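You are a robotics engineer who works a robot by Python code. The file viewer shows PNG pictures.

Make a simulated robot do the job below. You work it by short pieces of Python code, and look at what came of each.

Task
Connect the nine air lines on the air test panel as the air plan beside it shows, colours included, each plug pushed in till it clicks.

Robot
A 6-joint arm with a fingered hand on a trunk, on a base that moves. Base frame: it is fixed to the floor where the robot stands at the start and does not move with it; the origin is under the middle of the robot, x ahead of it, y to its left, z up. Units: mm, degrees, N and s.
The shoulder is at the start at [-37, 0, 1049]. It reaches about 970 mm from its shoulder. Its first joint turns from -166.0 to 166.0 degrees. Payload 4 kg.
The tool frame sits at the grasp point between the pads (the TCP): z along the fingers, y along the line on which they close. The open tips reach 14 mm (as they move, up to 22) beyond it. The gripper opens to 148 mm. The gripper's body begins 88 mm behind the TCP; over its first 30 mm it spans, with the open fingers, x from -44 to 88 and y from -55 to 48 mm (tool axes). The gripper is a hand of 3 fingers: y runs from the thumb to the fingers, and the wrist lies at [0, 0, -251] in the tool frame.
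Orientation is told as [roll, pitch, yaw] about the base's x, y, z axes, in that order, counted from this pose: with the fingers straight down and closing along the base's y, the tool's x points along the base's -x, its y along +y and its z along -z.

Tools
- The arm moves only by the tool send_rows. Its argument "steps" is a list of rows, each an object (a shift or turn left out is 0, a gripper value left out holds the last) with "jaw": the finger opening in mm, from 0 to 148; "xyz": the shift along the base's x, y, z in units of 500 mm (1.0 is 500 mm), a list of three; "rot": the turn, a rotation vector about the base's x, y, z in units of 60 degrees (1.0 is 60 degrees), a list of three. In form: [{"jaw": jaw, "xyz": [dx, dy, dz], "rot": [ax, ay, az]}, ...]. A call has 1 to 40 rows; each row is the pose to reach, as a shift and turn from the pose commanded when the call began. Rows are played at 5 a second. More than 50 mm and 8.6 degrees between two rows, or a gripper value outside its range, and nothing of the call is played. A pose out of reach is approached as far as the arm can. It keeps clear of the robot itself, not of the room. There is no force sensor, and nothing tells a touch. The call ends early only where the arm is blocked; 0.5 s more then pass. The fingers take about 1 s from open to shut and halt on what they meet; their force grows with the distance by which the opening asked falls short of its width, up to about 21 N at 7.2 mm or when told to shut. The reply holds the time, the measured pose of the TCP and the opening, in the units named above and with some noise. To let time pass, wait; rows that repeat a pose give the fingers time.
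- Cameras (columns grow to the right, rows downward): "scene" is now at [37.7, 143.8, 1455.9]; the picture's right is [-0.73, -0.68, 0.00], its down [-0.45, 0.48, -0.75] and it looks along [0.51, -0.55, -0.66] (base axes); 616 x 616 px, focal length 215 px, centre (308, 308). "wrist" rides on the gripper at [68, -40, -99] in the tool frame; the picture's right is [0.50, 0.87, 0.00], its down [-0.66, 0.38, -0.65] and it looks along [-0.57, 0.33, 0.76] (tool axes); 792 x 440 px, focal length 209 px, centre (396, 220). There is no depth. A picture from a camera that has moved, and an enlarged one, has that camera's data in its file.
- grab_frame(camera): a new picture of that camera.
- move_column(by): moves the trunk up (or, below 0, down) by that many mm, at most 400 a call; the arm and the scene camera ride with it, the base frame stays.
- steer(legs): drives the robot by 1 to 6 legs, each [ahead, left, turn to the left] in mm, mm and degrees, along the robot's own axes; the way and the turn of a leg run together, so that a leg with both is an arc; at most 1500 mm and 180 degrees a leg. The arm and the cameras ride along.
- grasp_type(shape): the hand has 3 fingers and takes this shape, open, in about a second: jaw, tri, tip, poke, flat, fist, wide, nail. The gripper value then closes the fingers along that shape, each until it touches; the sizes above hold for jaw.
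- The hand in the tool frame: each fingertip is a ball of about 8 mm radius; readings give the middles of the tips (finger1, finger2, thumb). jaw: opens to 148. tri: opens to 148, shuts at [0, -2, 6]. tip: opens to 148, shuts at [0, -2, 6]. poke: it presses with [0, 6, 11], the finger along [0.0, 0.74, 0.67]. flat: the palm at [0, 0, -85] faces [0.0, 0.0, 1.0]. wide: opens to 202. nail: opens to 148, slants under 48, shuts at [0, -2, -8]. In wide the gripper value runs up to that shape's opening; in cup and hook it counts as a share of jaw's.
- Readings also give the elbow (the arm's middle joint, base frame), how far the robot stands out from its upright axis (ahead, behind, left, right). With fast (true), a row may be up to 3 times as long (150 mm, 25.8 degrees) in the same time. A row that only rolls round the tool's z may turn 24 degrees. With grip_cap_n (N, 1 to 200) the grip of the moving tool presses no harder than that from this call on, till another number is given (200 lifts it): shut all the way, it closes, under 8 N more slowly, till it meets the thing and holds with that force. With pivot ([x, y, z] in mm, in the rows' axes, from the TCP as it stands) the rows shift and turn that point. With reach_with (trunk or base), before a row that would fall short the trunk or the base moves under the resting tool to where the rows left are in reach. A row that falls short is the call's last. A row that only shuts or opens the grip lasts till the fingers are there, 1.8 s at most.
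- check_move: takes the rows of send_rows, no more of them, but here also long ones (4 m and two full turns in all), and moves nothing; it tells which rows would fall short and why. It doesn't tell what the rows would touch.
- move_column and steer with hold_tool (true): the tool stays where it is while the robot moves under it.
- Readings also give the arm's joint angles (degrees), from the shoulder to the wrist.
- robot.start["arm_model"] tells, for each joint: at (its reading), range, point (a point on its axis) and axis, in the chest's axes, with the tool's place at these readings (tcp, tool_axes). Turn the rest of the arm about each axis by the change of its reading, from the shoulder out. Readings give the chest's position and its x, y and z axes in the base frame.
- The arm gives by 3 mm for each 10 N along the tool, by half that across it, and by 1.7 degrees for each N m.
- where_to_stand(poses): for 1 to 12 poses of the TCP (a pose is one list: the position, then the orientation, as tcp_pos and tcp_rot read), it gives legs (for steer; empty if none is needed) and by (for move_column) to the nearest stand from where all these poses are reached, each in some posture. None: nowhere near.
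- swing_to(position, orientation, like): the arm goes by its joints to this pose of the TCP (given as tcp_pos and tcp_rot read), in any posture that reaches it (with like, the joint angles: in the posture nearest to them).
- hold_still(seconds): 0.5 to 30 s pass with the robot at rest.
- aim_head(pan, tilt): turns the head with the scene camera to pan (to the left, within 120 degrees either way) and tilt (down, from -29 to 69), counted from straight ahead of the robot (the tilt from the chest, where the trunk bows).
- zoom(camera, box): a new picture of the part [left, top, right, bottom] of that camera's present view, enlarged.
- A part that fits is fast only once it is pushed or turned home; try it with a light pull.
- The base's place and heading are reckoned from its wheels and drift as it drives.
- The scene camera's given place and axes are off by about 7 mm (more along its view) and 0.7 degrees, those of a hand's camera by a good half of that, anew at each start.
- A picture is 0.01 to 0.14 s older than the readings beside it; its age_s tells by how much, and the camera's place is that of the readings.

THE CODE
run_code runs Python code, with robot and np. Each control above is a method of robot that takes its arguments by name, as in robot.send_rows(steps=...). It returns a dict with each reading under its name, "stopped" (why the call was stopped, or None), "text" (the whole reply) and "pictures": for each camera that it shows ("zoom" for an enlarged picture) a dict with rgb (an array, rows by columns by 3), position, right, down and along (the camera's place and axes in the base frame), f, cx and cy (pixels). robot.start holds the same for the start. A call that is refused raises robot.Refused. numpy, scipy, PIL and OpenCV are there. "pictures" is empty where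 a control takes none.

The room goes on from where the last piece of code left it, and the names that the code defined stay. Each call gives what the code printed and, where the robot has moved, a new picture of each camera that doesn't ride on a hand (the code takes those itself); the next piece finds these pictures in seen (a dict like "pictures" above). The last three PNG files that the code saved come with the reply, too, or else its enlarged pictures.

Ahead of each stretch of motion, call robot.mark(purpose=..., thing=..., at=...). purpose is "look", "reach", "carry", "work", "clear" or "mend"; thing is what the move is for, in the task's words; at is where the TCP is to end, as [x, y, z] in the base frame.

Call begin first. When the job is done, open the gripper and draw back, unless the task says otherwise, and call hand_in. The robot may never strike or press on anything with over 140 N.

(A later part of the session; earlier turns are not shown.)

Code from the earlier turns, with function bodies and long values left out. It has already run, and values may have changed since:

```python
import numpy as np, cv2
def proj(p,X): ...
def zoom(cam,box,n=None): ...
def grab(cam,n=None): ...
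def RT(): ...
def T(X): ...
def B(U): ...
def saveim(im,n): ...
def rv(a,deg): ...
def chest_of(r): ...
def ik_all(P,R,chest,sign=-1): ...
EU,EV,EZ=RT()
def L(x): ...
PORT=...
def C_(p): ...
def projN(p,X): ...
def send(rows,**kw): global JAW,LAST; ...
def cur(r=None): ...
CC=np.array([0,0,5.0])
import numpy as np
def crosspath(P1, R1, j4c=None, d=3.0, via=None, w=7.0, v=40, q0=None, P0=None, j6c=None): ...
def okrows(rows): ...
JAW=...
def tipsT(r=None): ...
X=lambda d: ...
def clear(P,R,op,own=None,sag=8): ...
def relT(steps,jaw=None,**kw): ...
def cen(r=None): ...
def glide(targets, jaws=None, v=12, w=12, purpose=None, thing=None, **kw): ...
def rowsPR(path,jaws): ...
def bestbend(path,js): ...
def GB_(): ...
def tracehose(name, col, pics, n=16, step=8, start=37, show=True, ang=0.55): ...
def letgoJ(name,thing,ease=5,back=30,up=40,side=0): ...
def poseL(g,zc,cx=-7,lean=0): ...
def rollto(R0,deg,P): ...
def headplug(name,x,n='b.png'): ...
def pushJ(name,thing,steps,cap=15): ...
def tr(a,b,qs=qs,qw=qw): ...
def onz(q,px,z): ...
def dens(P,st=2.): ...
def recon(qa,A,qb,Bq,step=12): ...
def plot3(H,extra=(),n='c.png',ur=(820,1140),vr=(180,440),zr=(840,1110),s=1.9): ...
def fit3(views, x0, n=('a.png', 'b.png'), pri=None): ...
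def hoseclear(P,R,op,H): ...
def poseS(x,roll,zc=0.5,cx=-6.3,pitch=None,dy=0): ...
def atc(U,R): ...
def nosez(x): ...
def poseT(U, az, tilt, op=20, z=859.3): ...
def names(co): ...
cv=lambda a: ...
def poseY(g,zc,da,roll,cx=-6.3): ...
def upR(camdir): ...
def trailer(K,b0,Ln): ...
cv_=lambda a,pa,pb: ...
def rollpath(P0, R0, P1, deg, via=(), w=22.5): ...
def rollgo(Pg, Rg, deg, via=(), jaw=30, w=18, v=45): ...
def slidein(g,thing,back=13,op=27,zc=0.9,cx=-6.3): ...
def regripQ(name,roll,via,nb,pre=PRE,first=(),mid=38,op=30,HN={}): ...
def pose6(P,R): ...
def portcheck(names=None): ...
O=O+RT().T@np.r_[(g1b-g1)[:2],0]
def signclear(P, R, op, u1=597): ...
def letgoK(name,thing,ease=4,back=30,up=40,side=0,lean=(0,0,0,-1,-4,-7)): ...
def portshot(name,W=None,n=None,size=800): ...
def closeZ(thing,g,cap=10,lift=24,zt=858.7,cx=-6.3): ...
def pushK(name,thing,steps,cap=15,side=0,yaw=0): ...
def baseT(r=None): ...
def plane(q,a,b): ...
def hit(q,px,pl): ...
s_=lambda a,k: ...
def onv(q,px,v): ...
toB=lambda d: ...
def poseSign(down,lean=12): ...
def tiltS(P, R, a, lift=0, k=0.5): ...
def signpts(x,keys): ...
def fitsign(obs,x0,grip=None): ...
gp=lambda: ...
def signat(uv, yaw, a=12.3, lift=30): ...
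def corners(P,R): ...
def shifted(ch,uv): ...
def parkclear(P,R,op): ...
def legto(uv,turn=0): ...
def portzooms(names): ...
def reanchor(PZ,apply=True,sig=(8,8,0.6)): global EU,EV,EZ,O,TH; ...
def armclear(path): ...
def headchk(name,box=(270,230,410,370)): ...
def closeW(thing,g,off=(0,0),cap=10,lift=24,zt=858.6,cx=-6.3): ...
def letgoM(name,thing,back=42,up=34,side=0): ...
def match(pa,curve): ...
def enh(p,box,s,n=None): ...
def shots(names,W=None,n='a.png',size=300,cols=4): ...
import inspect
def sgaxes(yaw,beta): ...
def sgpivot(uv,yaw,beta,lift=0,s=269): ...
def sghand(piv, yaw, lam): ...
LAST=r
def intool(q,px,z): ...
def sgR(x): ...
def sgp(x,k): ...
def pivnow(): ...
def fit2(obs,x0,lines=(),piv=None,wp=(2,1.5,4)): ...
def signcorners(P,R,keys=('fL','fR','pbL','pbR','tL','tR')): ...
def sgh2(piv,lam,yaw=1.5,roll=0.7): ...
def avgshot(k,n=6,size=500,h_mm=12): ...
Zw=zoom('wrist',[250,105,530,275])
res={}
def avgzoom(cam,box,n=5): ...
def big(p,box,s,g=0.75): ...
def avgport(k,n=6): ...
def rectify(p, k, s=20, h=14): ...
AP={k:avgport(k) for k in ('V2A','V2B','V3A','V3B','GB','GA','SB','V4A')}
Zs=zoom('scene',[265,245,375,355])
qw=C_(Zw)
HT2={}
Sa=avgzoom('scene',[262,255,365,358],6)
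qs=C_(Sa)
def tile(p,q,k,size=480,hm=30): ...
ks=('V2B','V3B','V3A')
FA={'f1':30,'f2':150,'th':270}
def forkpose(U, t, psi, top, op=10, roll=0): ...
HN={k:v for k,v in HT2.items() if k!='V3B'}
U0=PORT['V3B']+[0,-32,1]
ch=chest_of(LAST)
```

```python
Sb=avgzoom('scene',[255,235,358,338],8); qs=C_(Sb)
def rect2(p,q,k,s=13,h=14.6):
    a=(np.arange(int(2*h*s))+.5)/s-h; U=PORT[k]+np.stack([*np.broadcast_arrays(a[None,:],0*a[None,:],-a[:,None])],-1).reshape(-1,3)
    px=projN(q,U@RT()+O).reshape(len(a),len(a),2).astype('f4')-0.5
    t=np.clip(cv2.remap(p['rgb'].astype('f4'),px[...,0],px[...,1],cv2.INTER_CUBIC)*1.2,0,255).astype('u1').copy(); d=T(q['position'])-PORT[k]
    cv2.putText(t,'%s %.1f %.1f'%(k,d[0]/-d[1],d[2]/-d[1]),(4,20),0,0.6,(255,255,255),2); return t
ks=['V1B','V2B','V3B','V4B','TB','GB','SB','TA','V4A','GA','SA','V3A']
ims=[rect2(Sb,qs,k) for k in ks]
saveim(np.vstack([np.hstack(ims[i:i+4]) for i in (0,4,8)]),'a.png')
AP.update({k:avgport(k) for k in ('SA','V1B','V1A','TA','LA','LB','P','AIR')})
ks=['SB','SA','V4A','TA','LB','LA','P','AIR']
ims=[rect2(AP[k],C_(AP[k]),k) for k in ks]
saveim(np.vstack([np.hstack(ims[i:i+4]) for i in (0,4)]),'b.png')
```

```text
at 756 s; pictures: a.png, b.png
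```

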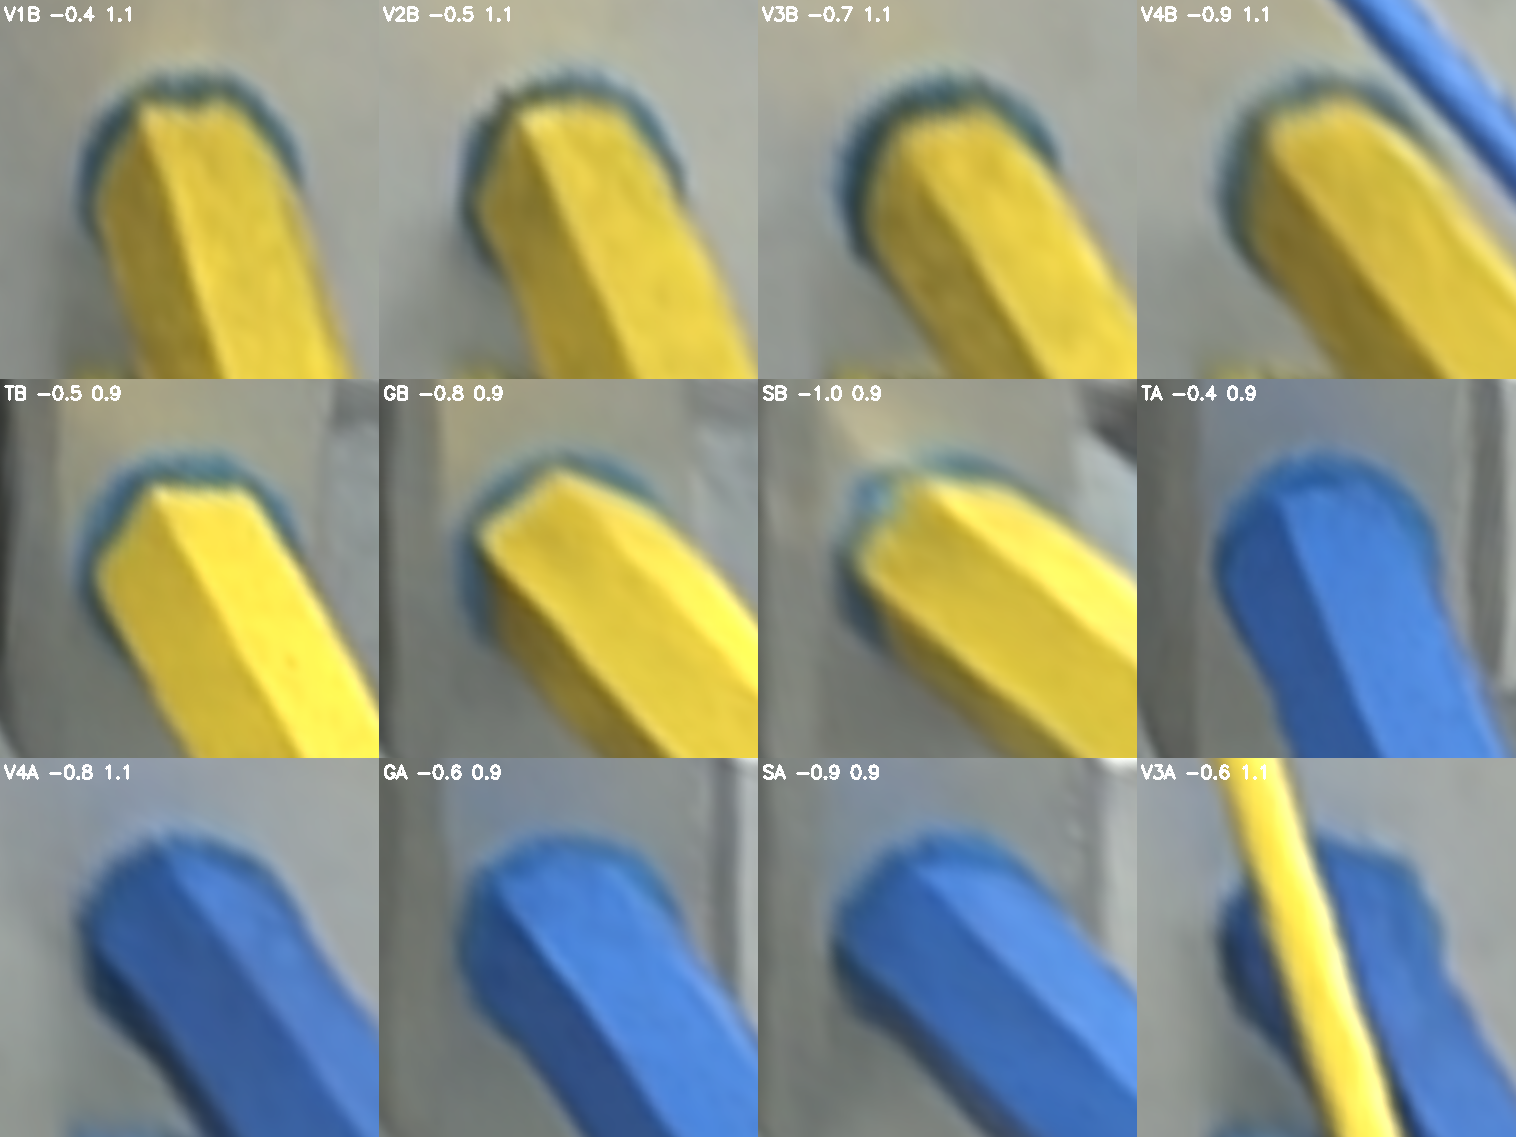

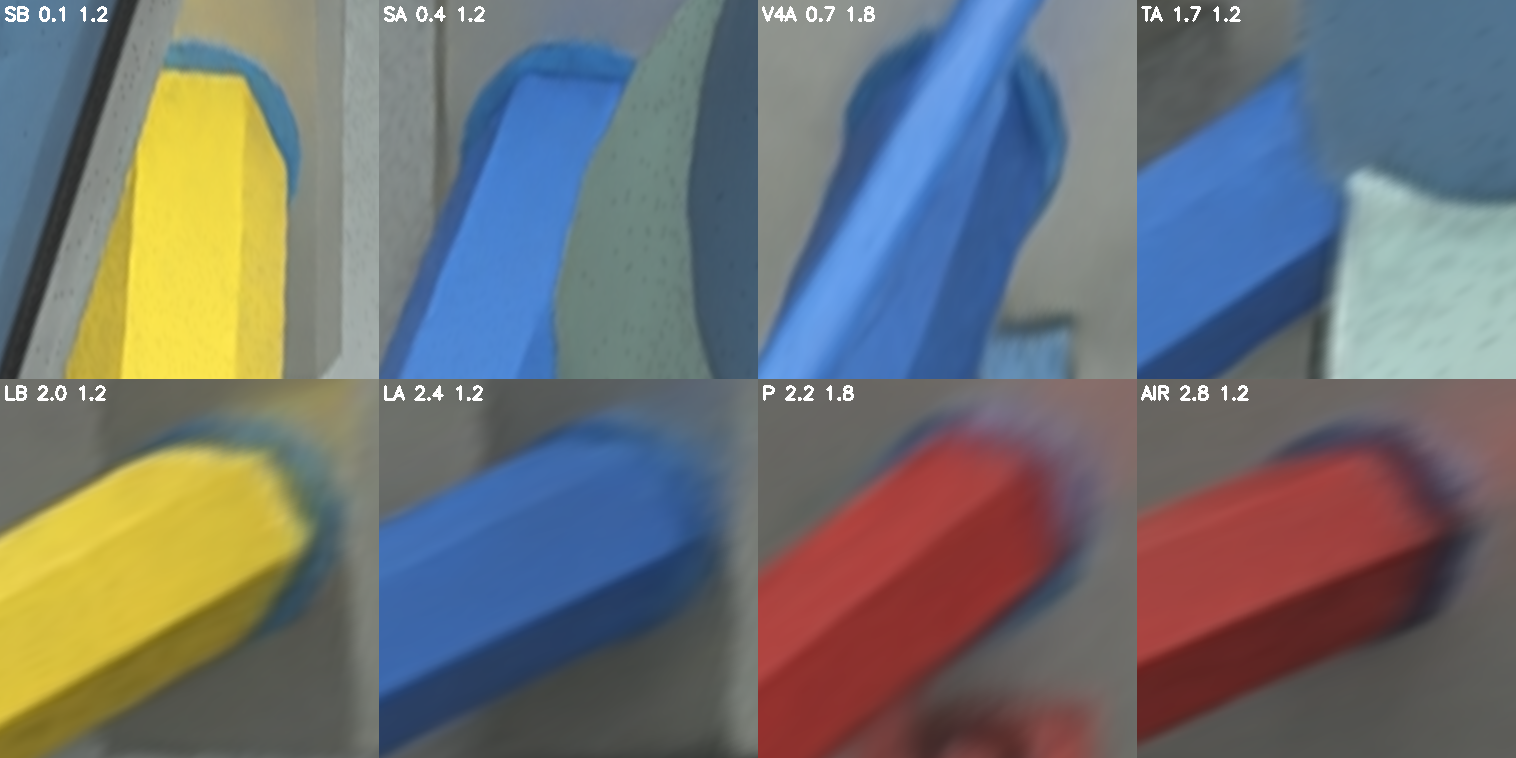

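```python
Pf,Rf_=forkpose(U0,49,10,'f2',op=10); zt=Rf_[:,2]
Ppre=Pf-zt*75
pp=None
for d in (2.8,2):
    pth=crosspath(Ppre,Rf_,None,d,via=[B([965,205,1150]),Pf-zt*170+EZ*12],w=7.8,v=36)
    js=np.interp(np.linspace(0,1,len(pth)),[0,0.7,1],[JAW,22,22]); pp=bestbend(pth,js)
    if pp: break
print(len(pp),pp[-1][2].round(0))
for x,j in zip(pp,js):
    hc=hoseclear(x[0],x[1],j,HN); k=min(hc,key=lambda k:min(hc[k])); c=clear(x[0],x[1],j); print(T(x[0]).round(0),x[2].round(0),round(j),k,hc[k],c['panel'],c['cam'])
print(armclear(pp))
for s in (60,45,30,15,0):
    hc=hoseclear(Pf-zt*s,Rf_,16,HN); print(s,{k:v for k,v in hc.items() if min(v)<12})
```

```text
.....+++.....
16 [ 27.  29. 123. -34. -29. -40.]
[1037.  231. 1224.] [  39.   27.   62.    1.   86. -152.] 80 SA (170, 257, 303) 185.6 294.8
[1018.  224. 1207.] [  36.   22.   73.   -3.   78. -143.] 74 SA (153, 242, 286) 182.5 300.2
[ 998.  217. 1188.] [  33.   17.   84.   -7.   69. -133.] 69 SA (136, 228, 269) 181.5 306.3
[ 980.  210. 1168.] [  30.   13.   94.  -11.   59. -123.] 63 SA (121, 215, 253) 178.8 313.7
[ 964.  205. 1148.] [  28.    9.  104.  -14.   49. -112.] 58 SA (109, 203, 238) 177.1 320.6
[ 945.  207. 1127.] [  26.    7.  112.  -17.   39. -102.] 52 SA (99, 194, 222) 170.8 314.7
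[ 923.  220. 1107.] [ 24.   6. 118. -20.  29. -93.] 47 SA (93, 185, 204) 157.9 301.3
[ 903.  237. 1088.] [ 22.   7. 122. -22.  20. -84.] 41 SA (79, 172, 185) 142.5 284.9
[ 890.  254. 1070.] [ 21.   9. 125. -24.  11. -77.] 36 GA (70, 143, 179) 128.3 269.1
[ 883.  269. 1053.] [ 21.  11. 126. -25.   3. -70.] 30 GA (57, 128, 161) 117.5 256.7
[ 881.  279. 1041.] [ 22.  14. 127. -25.  -3. -66.] 25 GA (49, 117, 150) 110.9 248.7
[ 882.  291. 1028.] [ 23.  17. 127. -26.  -9. -61.] 22 TB (39, 87, 114) 101.0 238.3
[ 884.  304. 1014.] [ 24.  20. 126. -28. -15. -55.] 22 TB (27, 72, 93) 90.1 227.1
[ 889.  317. 1002.] [ 25.  23. 125. -30. -21. -49.] 22 TB (19, 59, 74) 80.2 216.7
[894. 329. 990.] [ 26.  27. 124. -33. -26. -43.] 22 GA (11, 60, 104) 72.3 206.6
[897. 334. 985.] [ 27.  29. 123. -34. -29. -40.] 22 GA (7, 53, 99) 68.2 201.0
[222, 218, 217, 219, 223, 224, 211, 196, 180, 168, 159, 149, 140, 132, 123, 120]
60 {'GA': (6, 38, 91)}
45 {'V3A': (7, 56, 59), 'V4A': (6, 38, 82), 'GA': (10, 24, 83)}
30 {'V3A': (1, 41, 46), 'V4A': (1, 28, 75), 'GA': (8, 10, 76)}
15 {'V3A': (4, 27, 32), 'V4A': (0, 22, 68), 'GA': (11, 4, 71)}
0 {'V3A': (-1, 13, 20), 'V4A': (1, 17, 62), 'GA': (15, 4, 65)}
at 756 s; pictures: scene
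```

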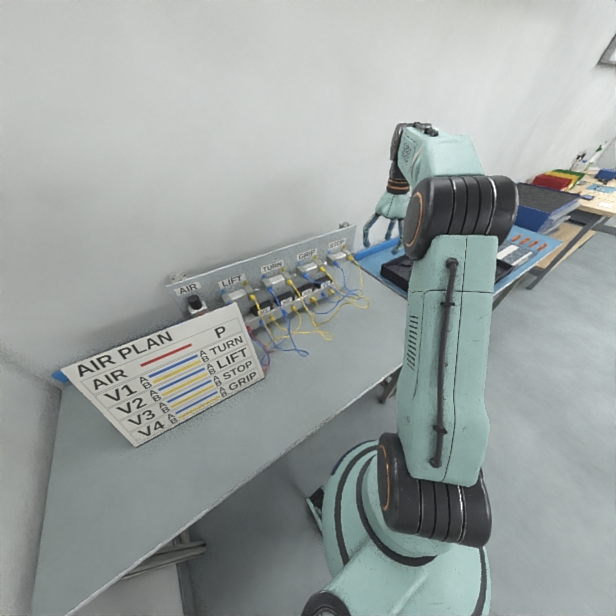

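```python
robot.mark(purpose='mend',thing='yellow air line plug at V3 B',at=L(Pf))
r=send(rowsPR(pp,js)); print(r['fingertips'])
W=grab('wrist'); im=cv2.resize(W['rgb'],None,fx=2,fy=2,interpolation=cv2.INTER_CUBIC)
for dv in (0,24,35):
    x=proj(C_(W),B(PORT['V3B']-[0,dv,0]))*2; cv2.drawMarker(im,(int(x[0]),int(x[1])),(255,0,0),cv2.MARKER_CROSS,10,1)
saveim(im,'a.png')
p=portshot('V3B',W); saveim(tile(p,C_(p),'V3B',800),'b.png')
```

```text
stop None t 759.5 cen [898.6 339.  981.6] op 22.5 q [27, 29, 0, 123, -33, -29, -41]
[[15.9, 9.2, 4.8], [-15.5, 8.9, 5.7], [0.0, -18.5, 6.6]]
at 759 s; pictures: scene, a.png, b.png
```

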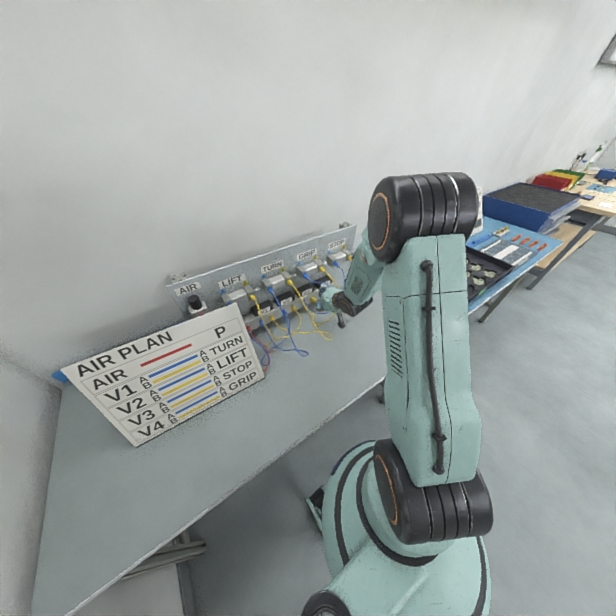

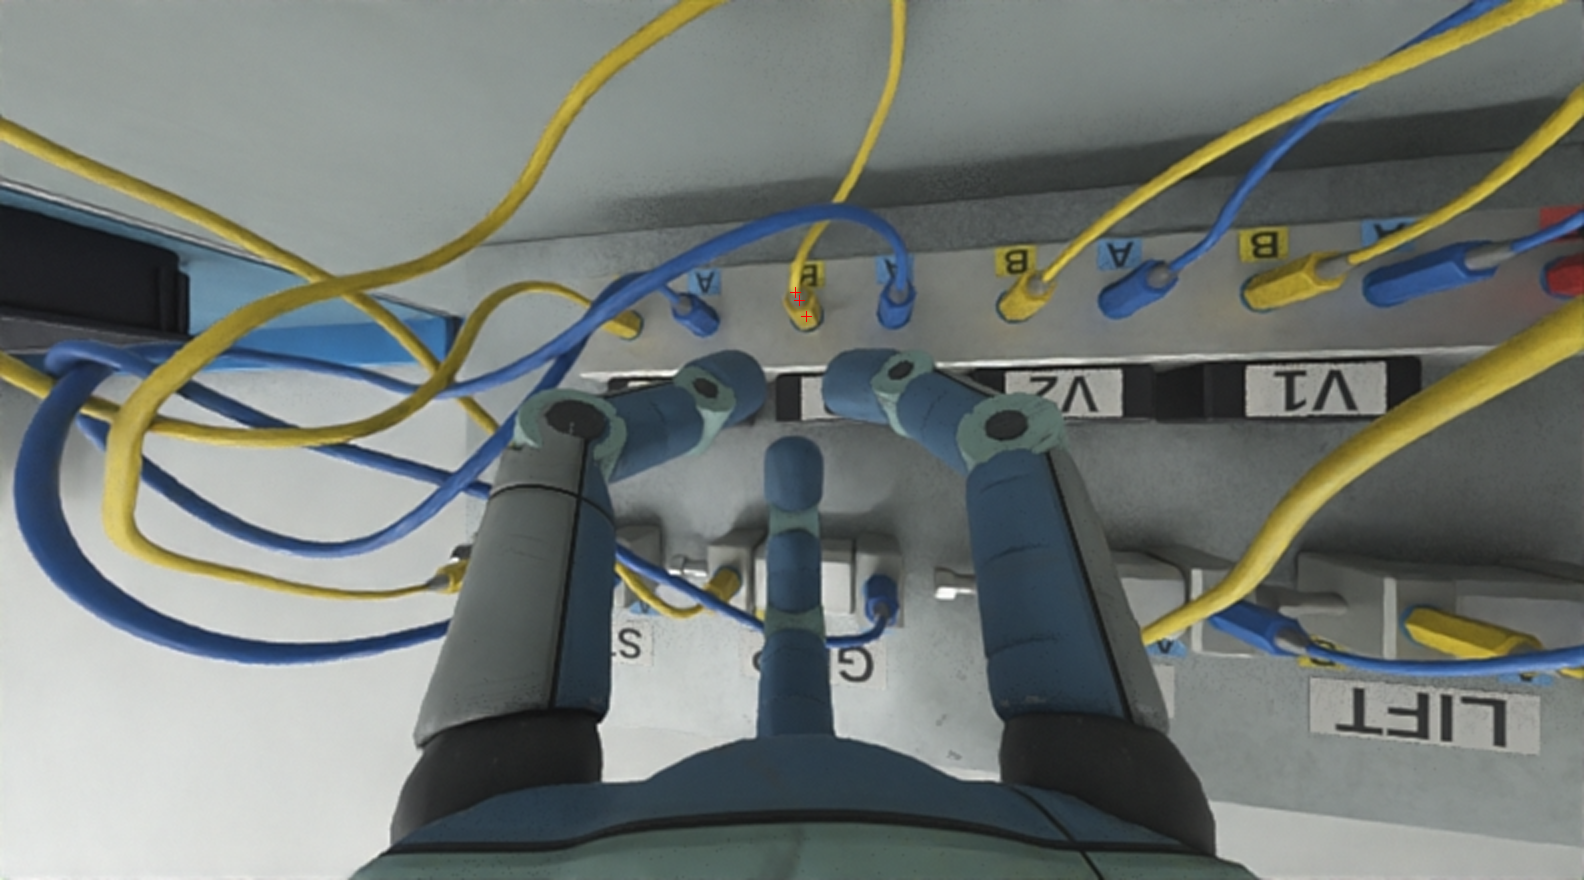

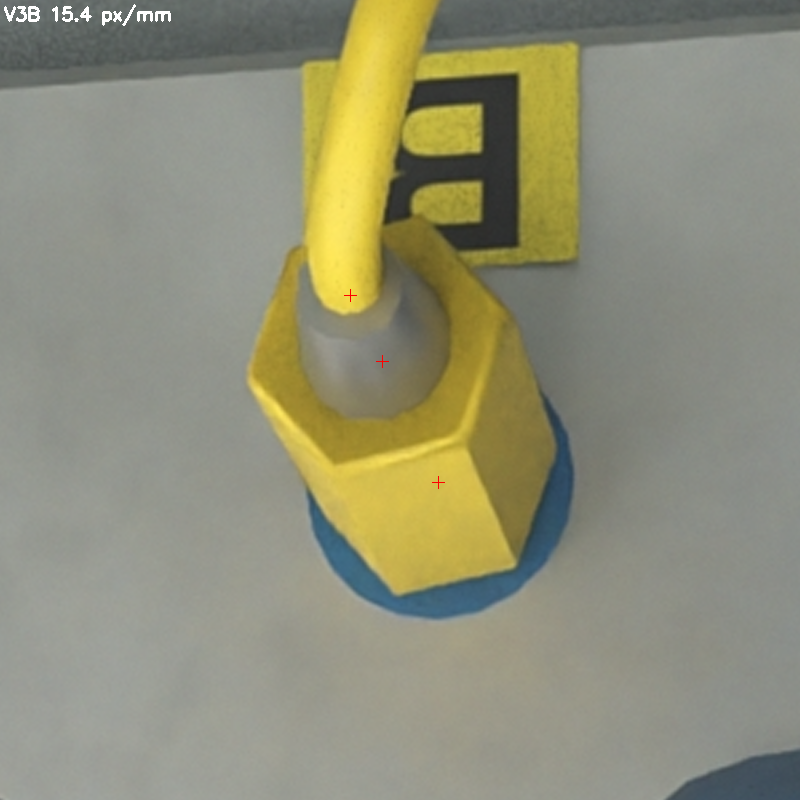

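```python
U0=PORT['V3B']+[0,-36.5,1.2]; Pf,Rf_=forkpose(U0,49,10,'f2',op=9); zt=Rf_[:,2]
path,jj=glide([(Pf-zt*30,Rf_),(Pf,Rf_)],jaws=[17,11],v=15,w=5,dry=True); print(okrows(rowsPR(path,jj)),jj.round(0))
r=send(rowsPR(path,jj),grip_cap_n=200); print(r['fingertips']); print((tipsT()-PORT['V3B']).round(1))
W=grab('wrist'); saveim(cv2.resize(W['rgb'],None,fx=2,fy=2,interpolation=cv2.INTER_CUBIC),'a.png')
p=portshot('V3B',W); saveim(tile(p,C_(p),'V3B',800),'b.png')
```

```text
True [21. 20. 18. 16. 14. 12. 11.]
stop None t 761.4 cen [906.  388.2 932.1] op 12.7 q [24, 39, 0, 113, -29, -29, -43]
[[9.7, 5.3, 5.1], [-8.3, 5.3, 4.1], [0.0, -13.2, 5.1]]
[[-10.7 -35.8   1.6]
 [ -0.2 -28.1  14.1]
 [  9.7 -40.    0.9]]
at 761 s; pictures: scene, a.png, b.png
```

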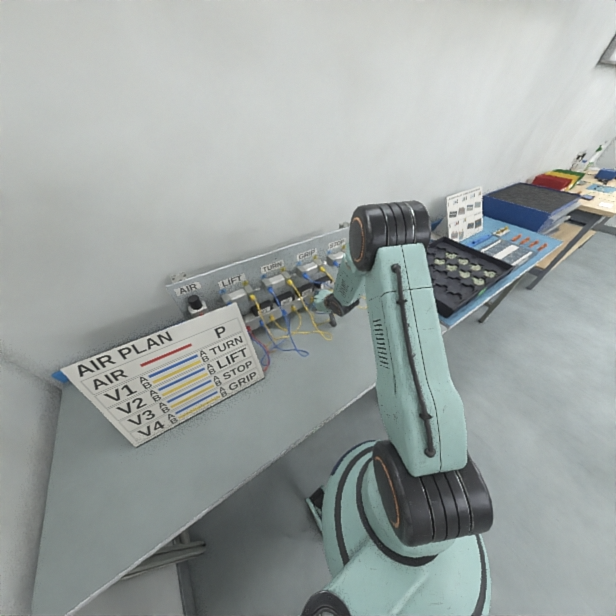

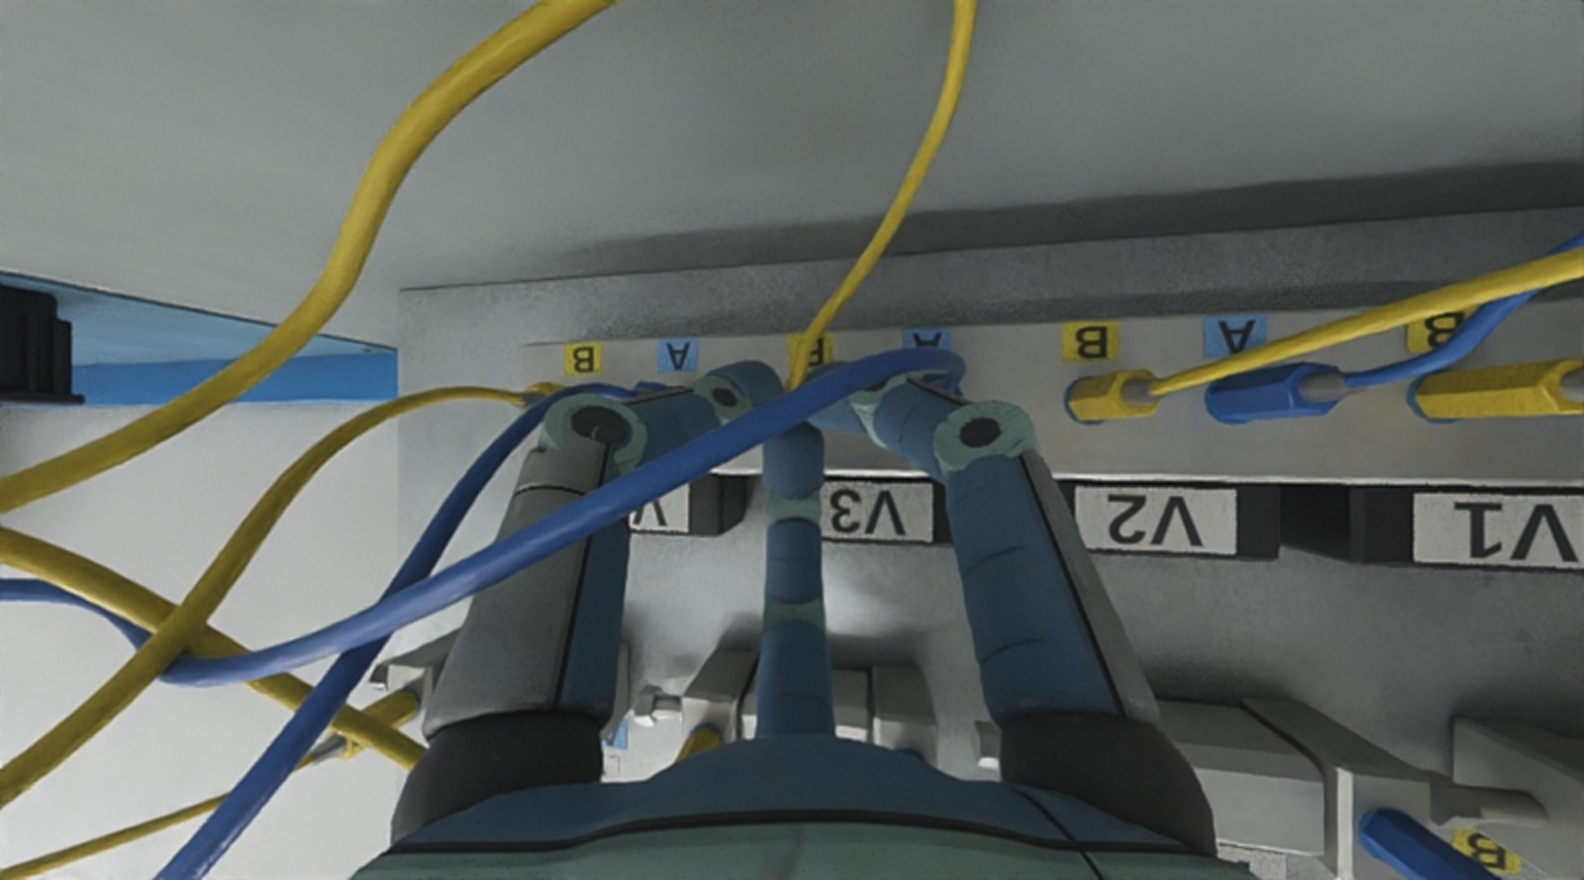

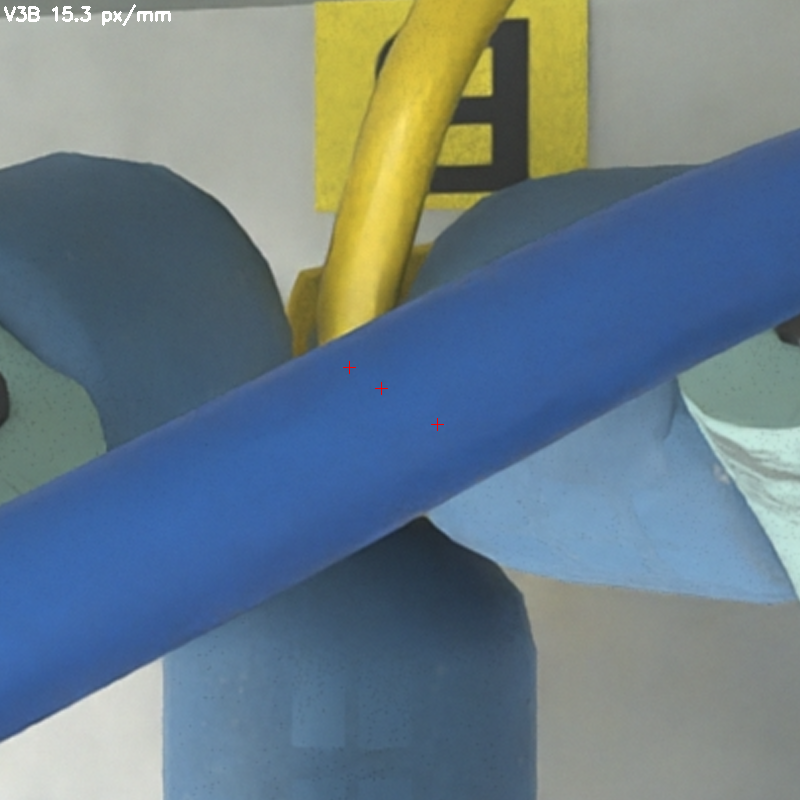

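```python
c0=cen(); robot.mark(purpose='work',thing='yellow air line plug at V3 B',at=L(cur()[0]+EV*6))
relT([(0,a,0) for a in (2.5,5.5,8.5,11.5,14,15,15)],11); m=cen()-c0
print('moved',m.round(1),'lag',round(15-m[1],1),LAST['fingertips'],LAST['opening']); print((tipsT()-PORT['V3B']).round(1))
W=grab('wrist'); p=portshot('V3B',W); saveim(tile(p,C_(p),'V3B',800),'b.png')
```

```text
stop None t 763.2 cen [906.7 398.8 931.2] op 10.3 q [24, 40, 0, 111, -29, -27, -42]
moved [ 0.7 10.7 -0.9] lag 4.3 [[11.3, 8.2, 6.3], [-11.8, 6.9, 6.3], [0.8, -15.2, 5.9]] 10.3
[[-13.1 -23.6  -0.1]
 [  1.6 -13.4  14.6]
 [ 11.7 -30.1  -1.7]]
at 763 s; pictures: scene, b.png
```

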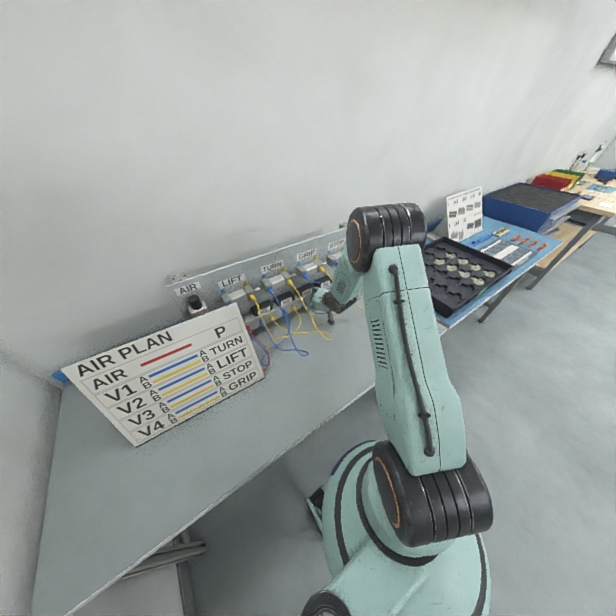

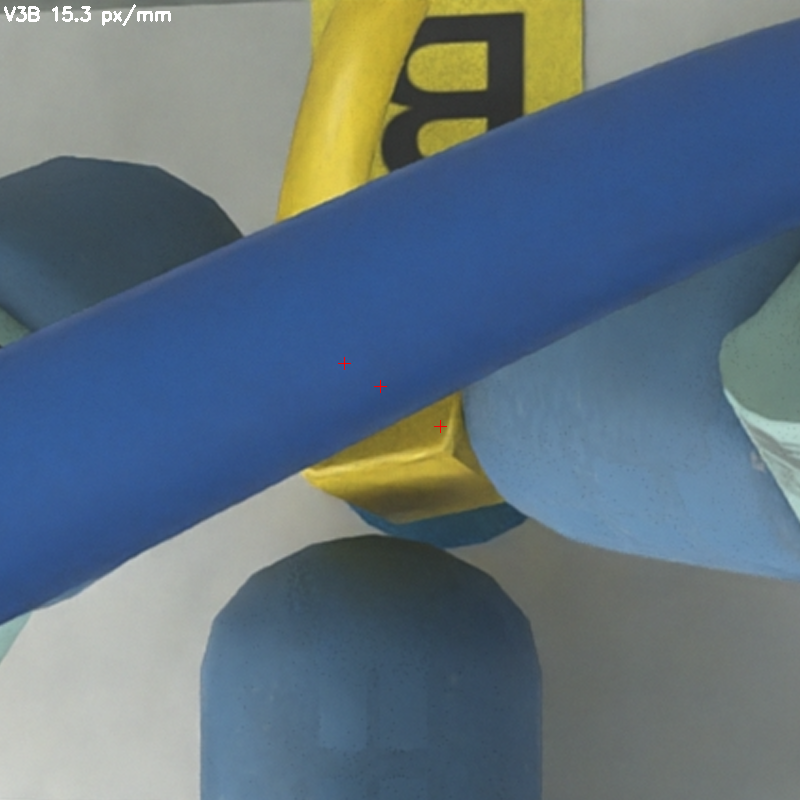

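```python
c1=cen()
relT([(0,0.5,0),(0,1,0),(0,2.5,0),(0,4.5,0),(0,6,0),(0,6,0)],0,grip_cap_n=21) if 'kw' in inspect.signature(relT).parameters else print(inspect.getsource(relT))
m=cen()-c0
print('moved',m.round(1),'lag',round(21-m[1],1),LAST['fingertips'],LAST['opening']); print((tipsT()-PORT['V3B']).round(1))
W=grab('wrist'); p=portshot('V3B',W); saveim(tile(p,C_(p),'V3B',800),'b.png')
```

```text
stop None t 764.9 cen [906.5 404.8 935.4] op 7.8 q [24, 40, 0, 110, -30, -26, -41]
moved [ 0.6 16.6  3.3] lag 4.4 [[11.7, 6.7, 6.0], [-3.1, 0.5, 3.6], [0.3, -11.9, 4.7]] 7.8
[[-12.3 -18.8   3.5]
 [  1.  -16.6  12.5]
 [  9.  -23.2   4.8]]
at 765 s; pictures: scene, b.png
```

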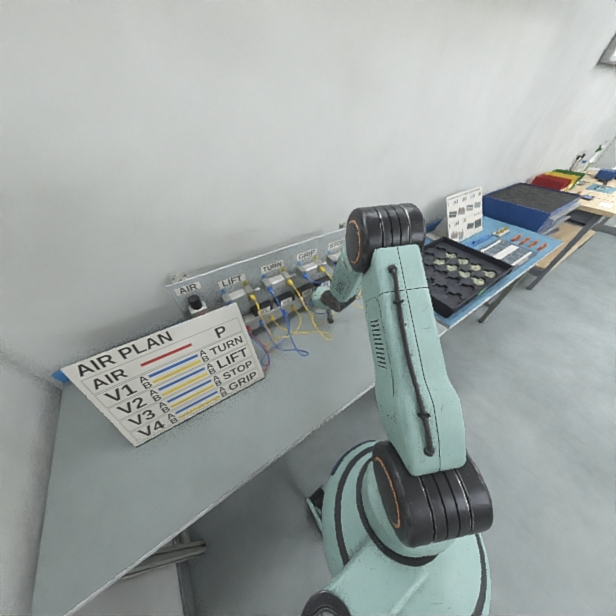

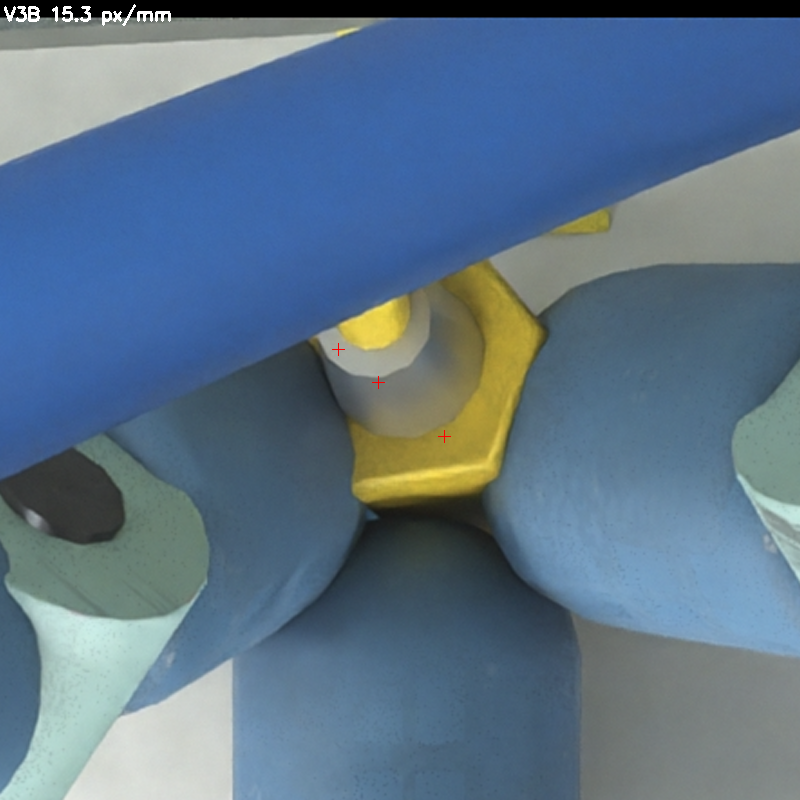

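```python
pb=dict(before=None)
robot.mark(purpose='clear',thing='yellow air line plug at V3 B',at=L(Ppre))
rows=[dict(jaw=j,xyz=X(RT().T@np.array(d,float))) for j,d in ((14,(0,-1.5,1.5)),(22,(0,-3.5,3)),(24,(0,-6,5)))]
r=send(rows); print(r['fingertips']); print((tipsT()-PORT['V3B']).round(1))
path,jj=glide([(Pf-zt*25,Rf_),(Ppre,Rf_)],jaws=[20,20],v=14,w=5,dry=True); print(okrows(rowsPR(path,jj)))
r=send(rowsPR(path,jj))
W=grab('wrist'); saveim(cv2.resize(W['rgb'],None,fx=2,fy=2,interpolation=cv2.INTER_CUBIC),'a.png')
p=portshot('V3B',W); saveim(tile(p,C_(p),'V3B',800),'b.png')
```

```text
stop None t 766.0 cen [906.6 403.4 935.7] op 24.8 q [24, 40, 0, 110, -31, -26, -40]
[[17.8, 9.9, 5.8], [-17.3, 9.8, 5.7], [-0.1, -21.0, 5.6]]
[[-18.4 -21.7   1.2]
 [  2.4  -5.2  24.1]
 [ 16.7 -28.1   1.3]]
True
stop None t 768.2 cen [897.3 337.7 982.5] op 19.8 q [27, 28, 0, 124, -34, -28, -40]
at 768 s; pictures: scene, a.png, b.png
```

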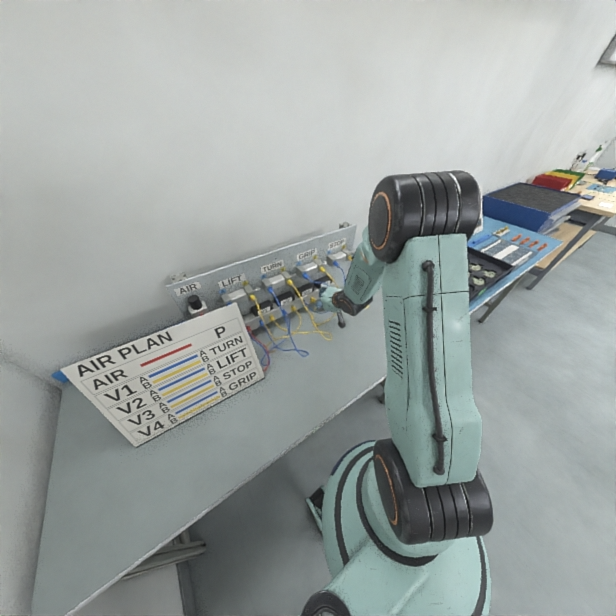

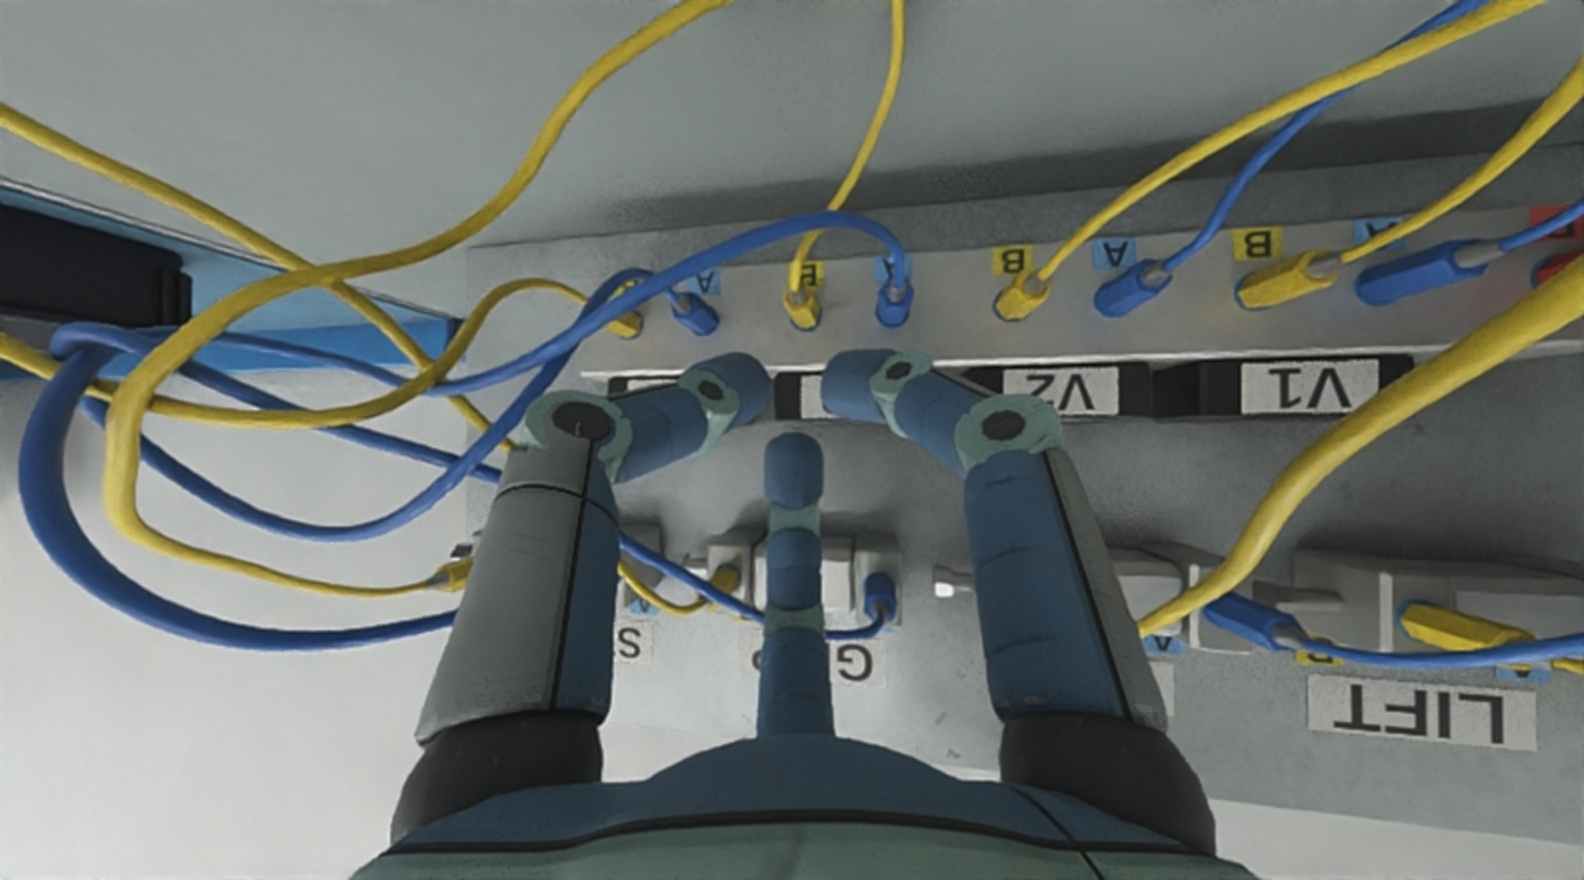

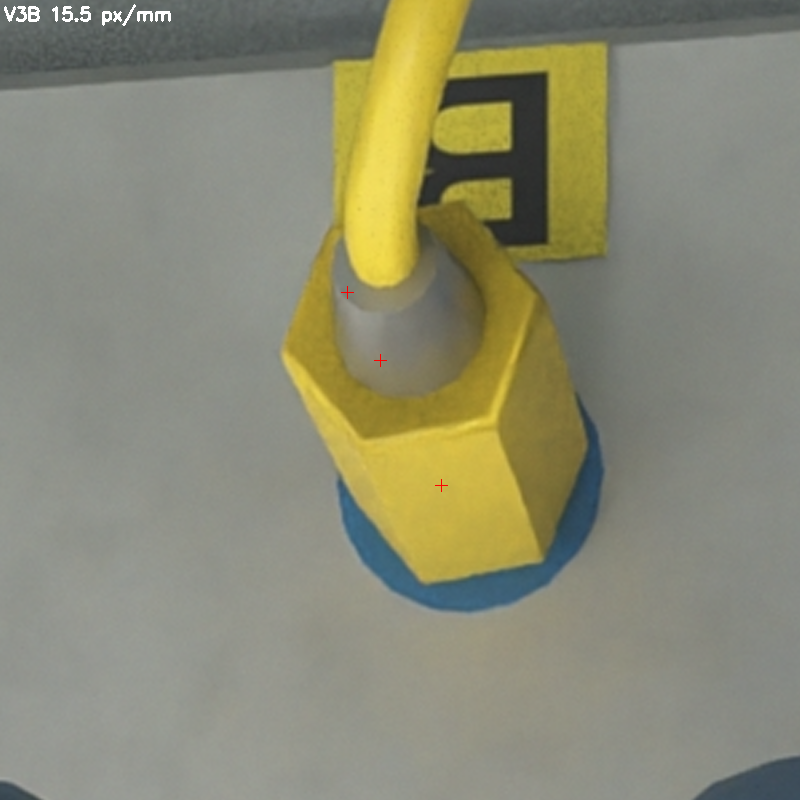

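```python
Sc=avgzoom('scene',[255,235,358,338],8); qs=C_(Sc)
saveim(cv2.resize(Sc['rgb'],None,fx=2,fy=2,interpolation=cv2.INTER_CUBIC),'b.png')
AP2={k:avgport(k,3) for k in ('V2B','V3B','V3A','V4A','V4B','V1B','V2A','V1A')}
ims=[rect2(AP2[k],C_(AP2[k]),k) for k in AP2]+[rect2(Sc,qs,k) for k in ('V2B','V3B')]+[rect2(Sb,C_(Sb),k) for k in ('V2B','V3B')]
saveim(np.vstack([np.hstack(ims[i:i+4]) for i in (0,4,8)]),'a.png')
```

```text
at 768 s; pictures: b.png, a.png
```

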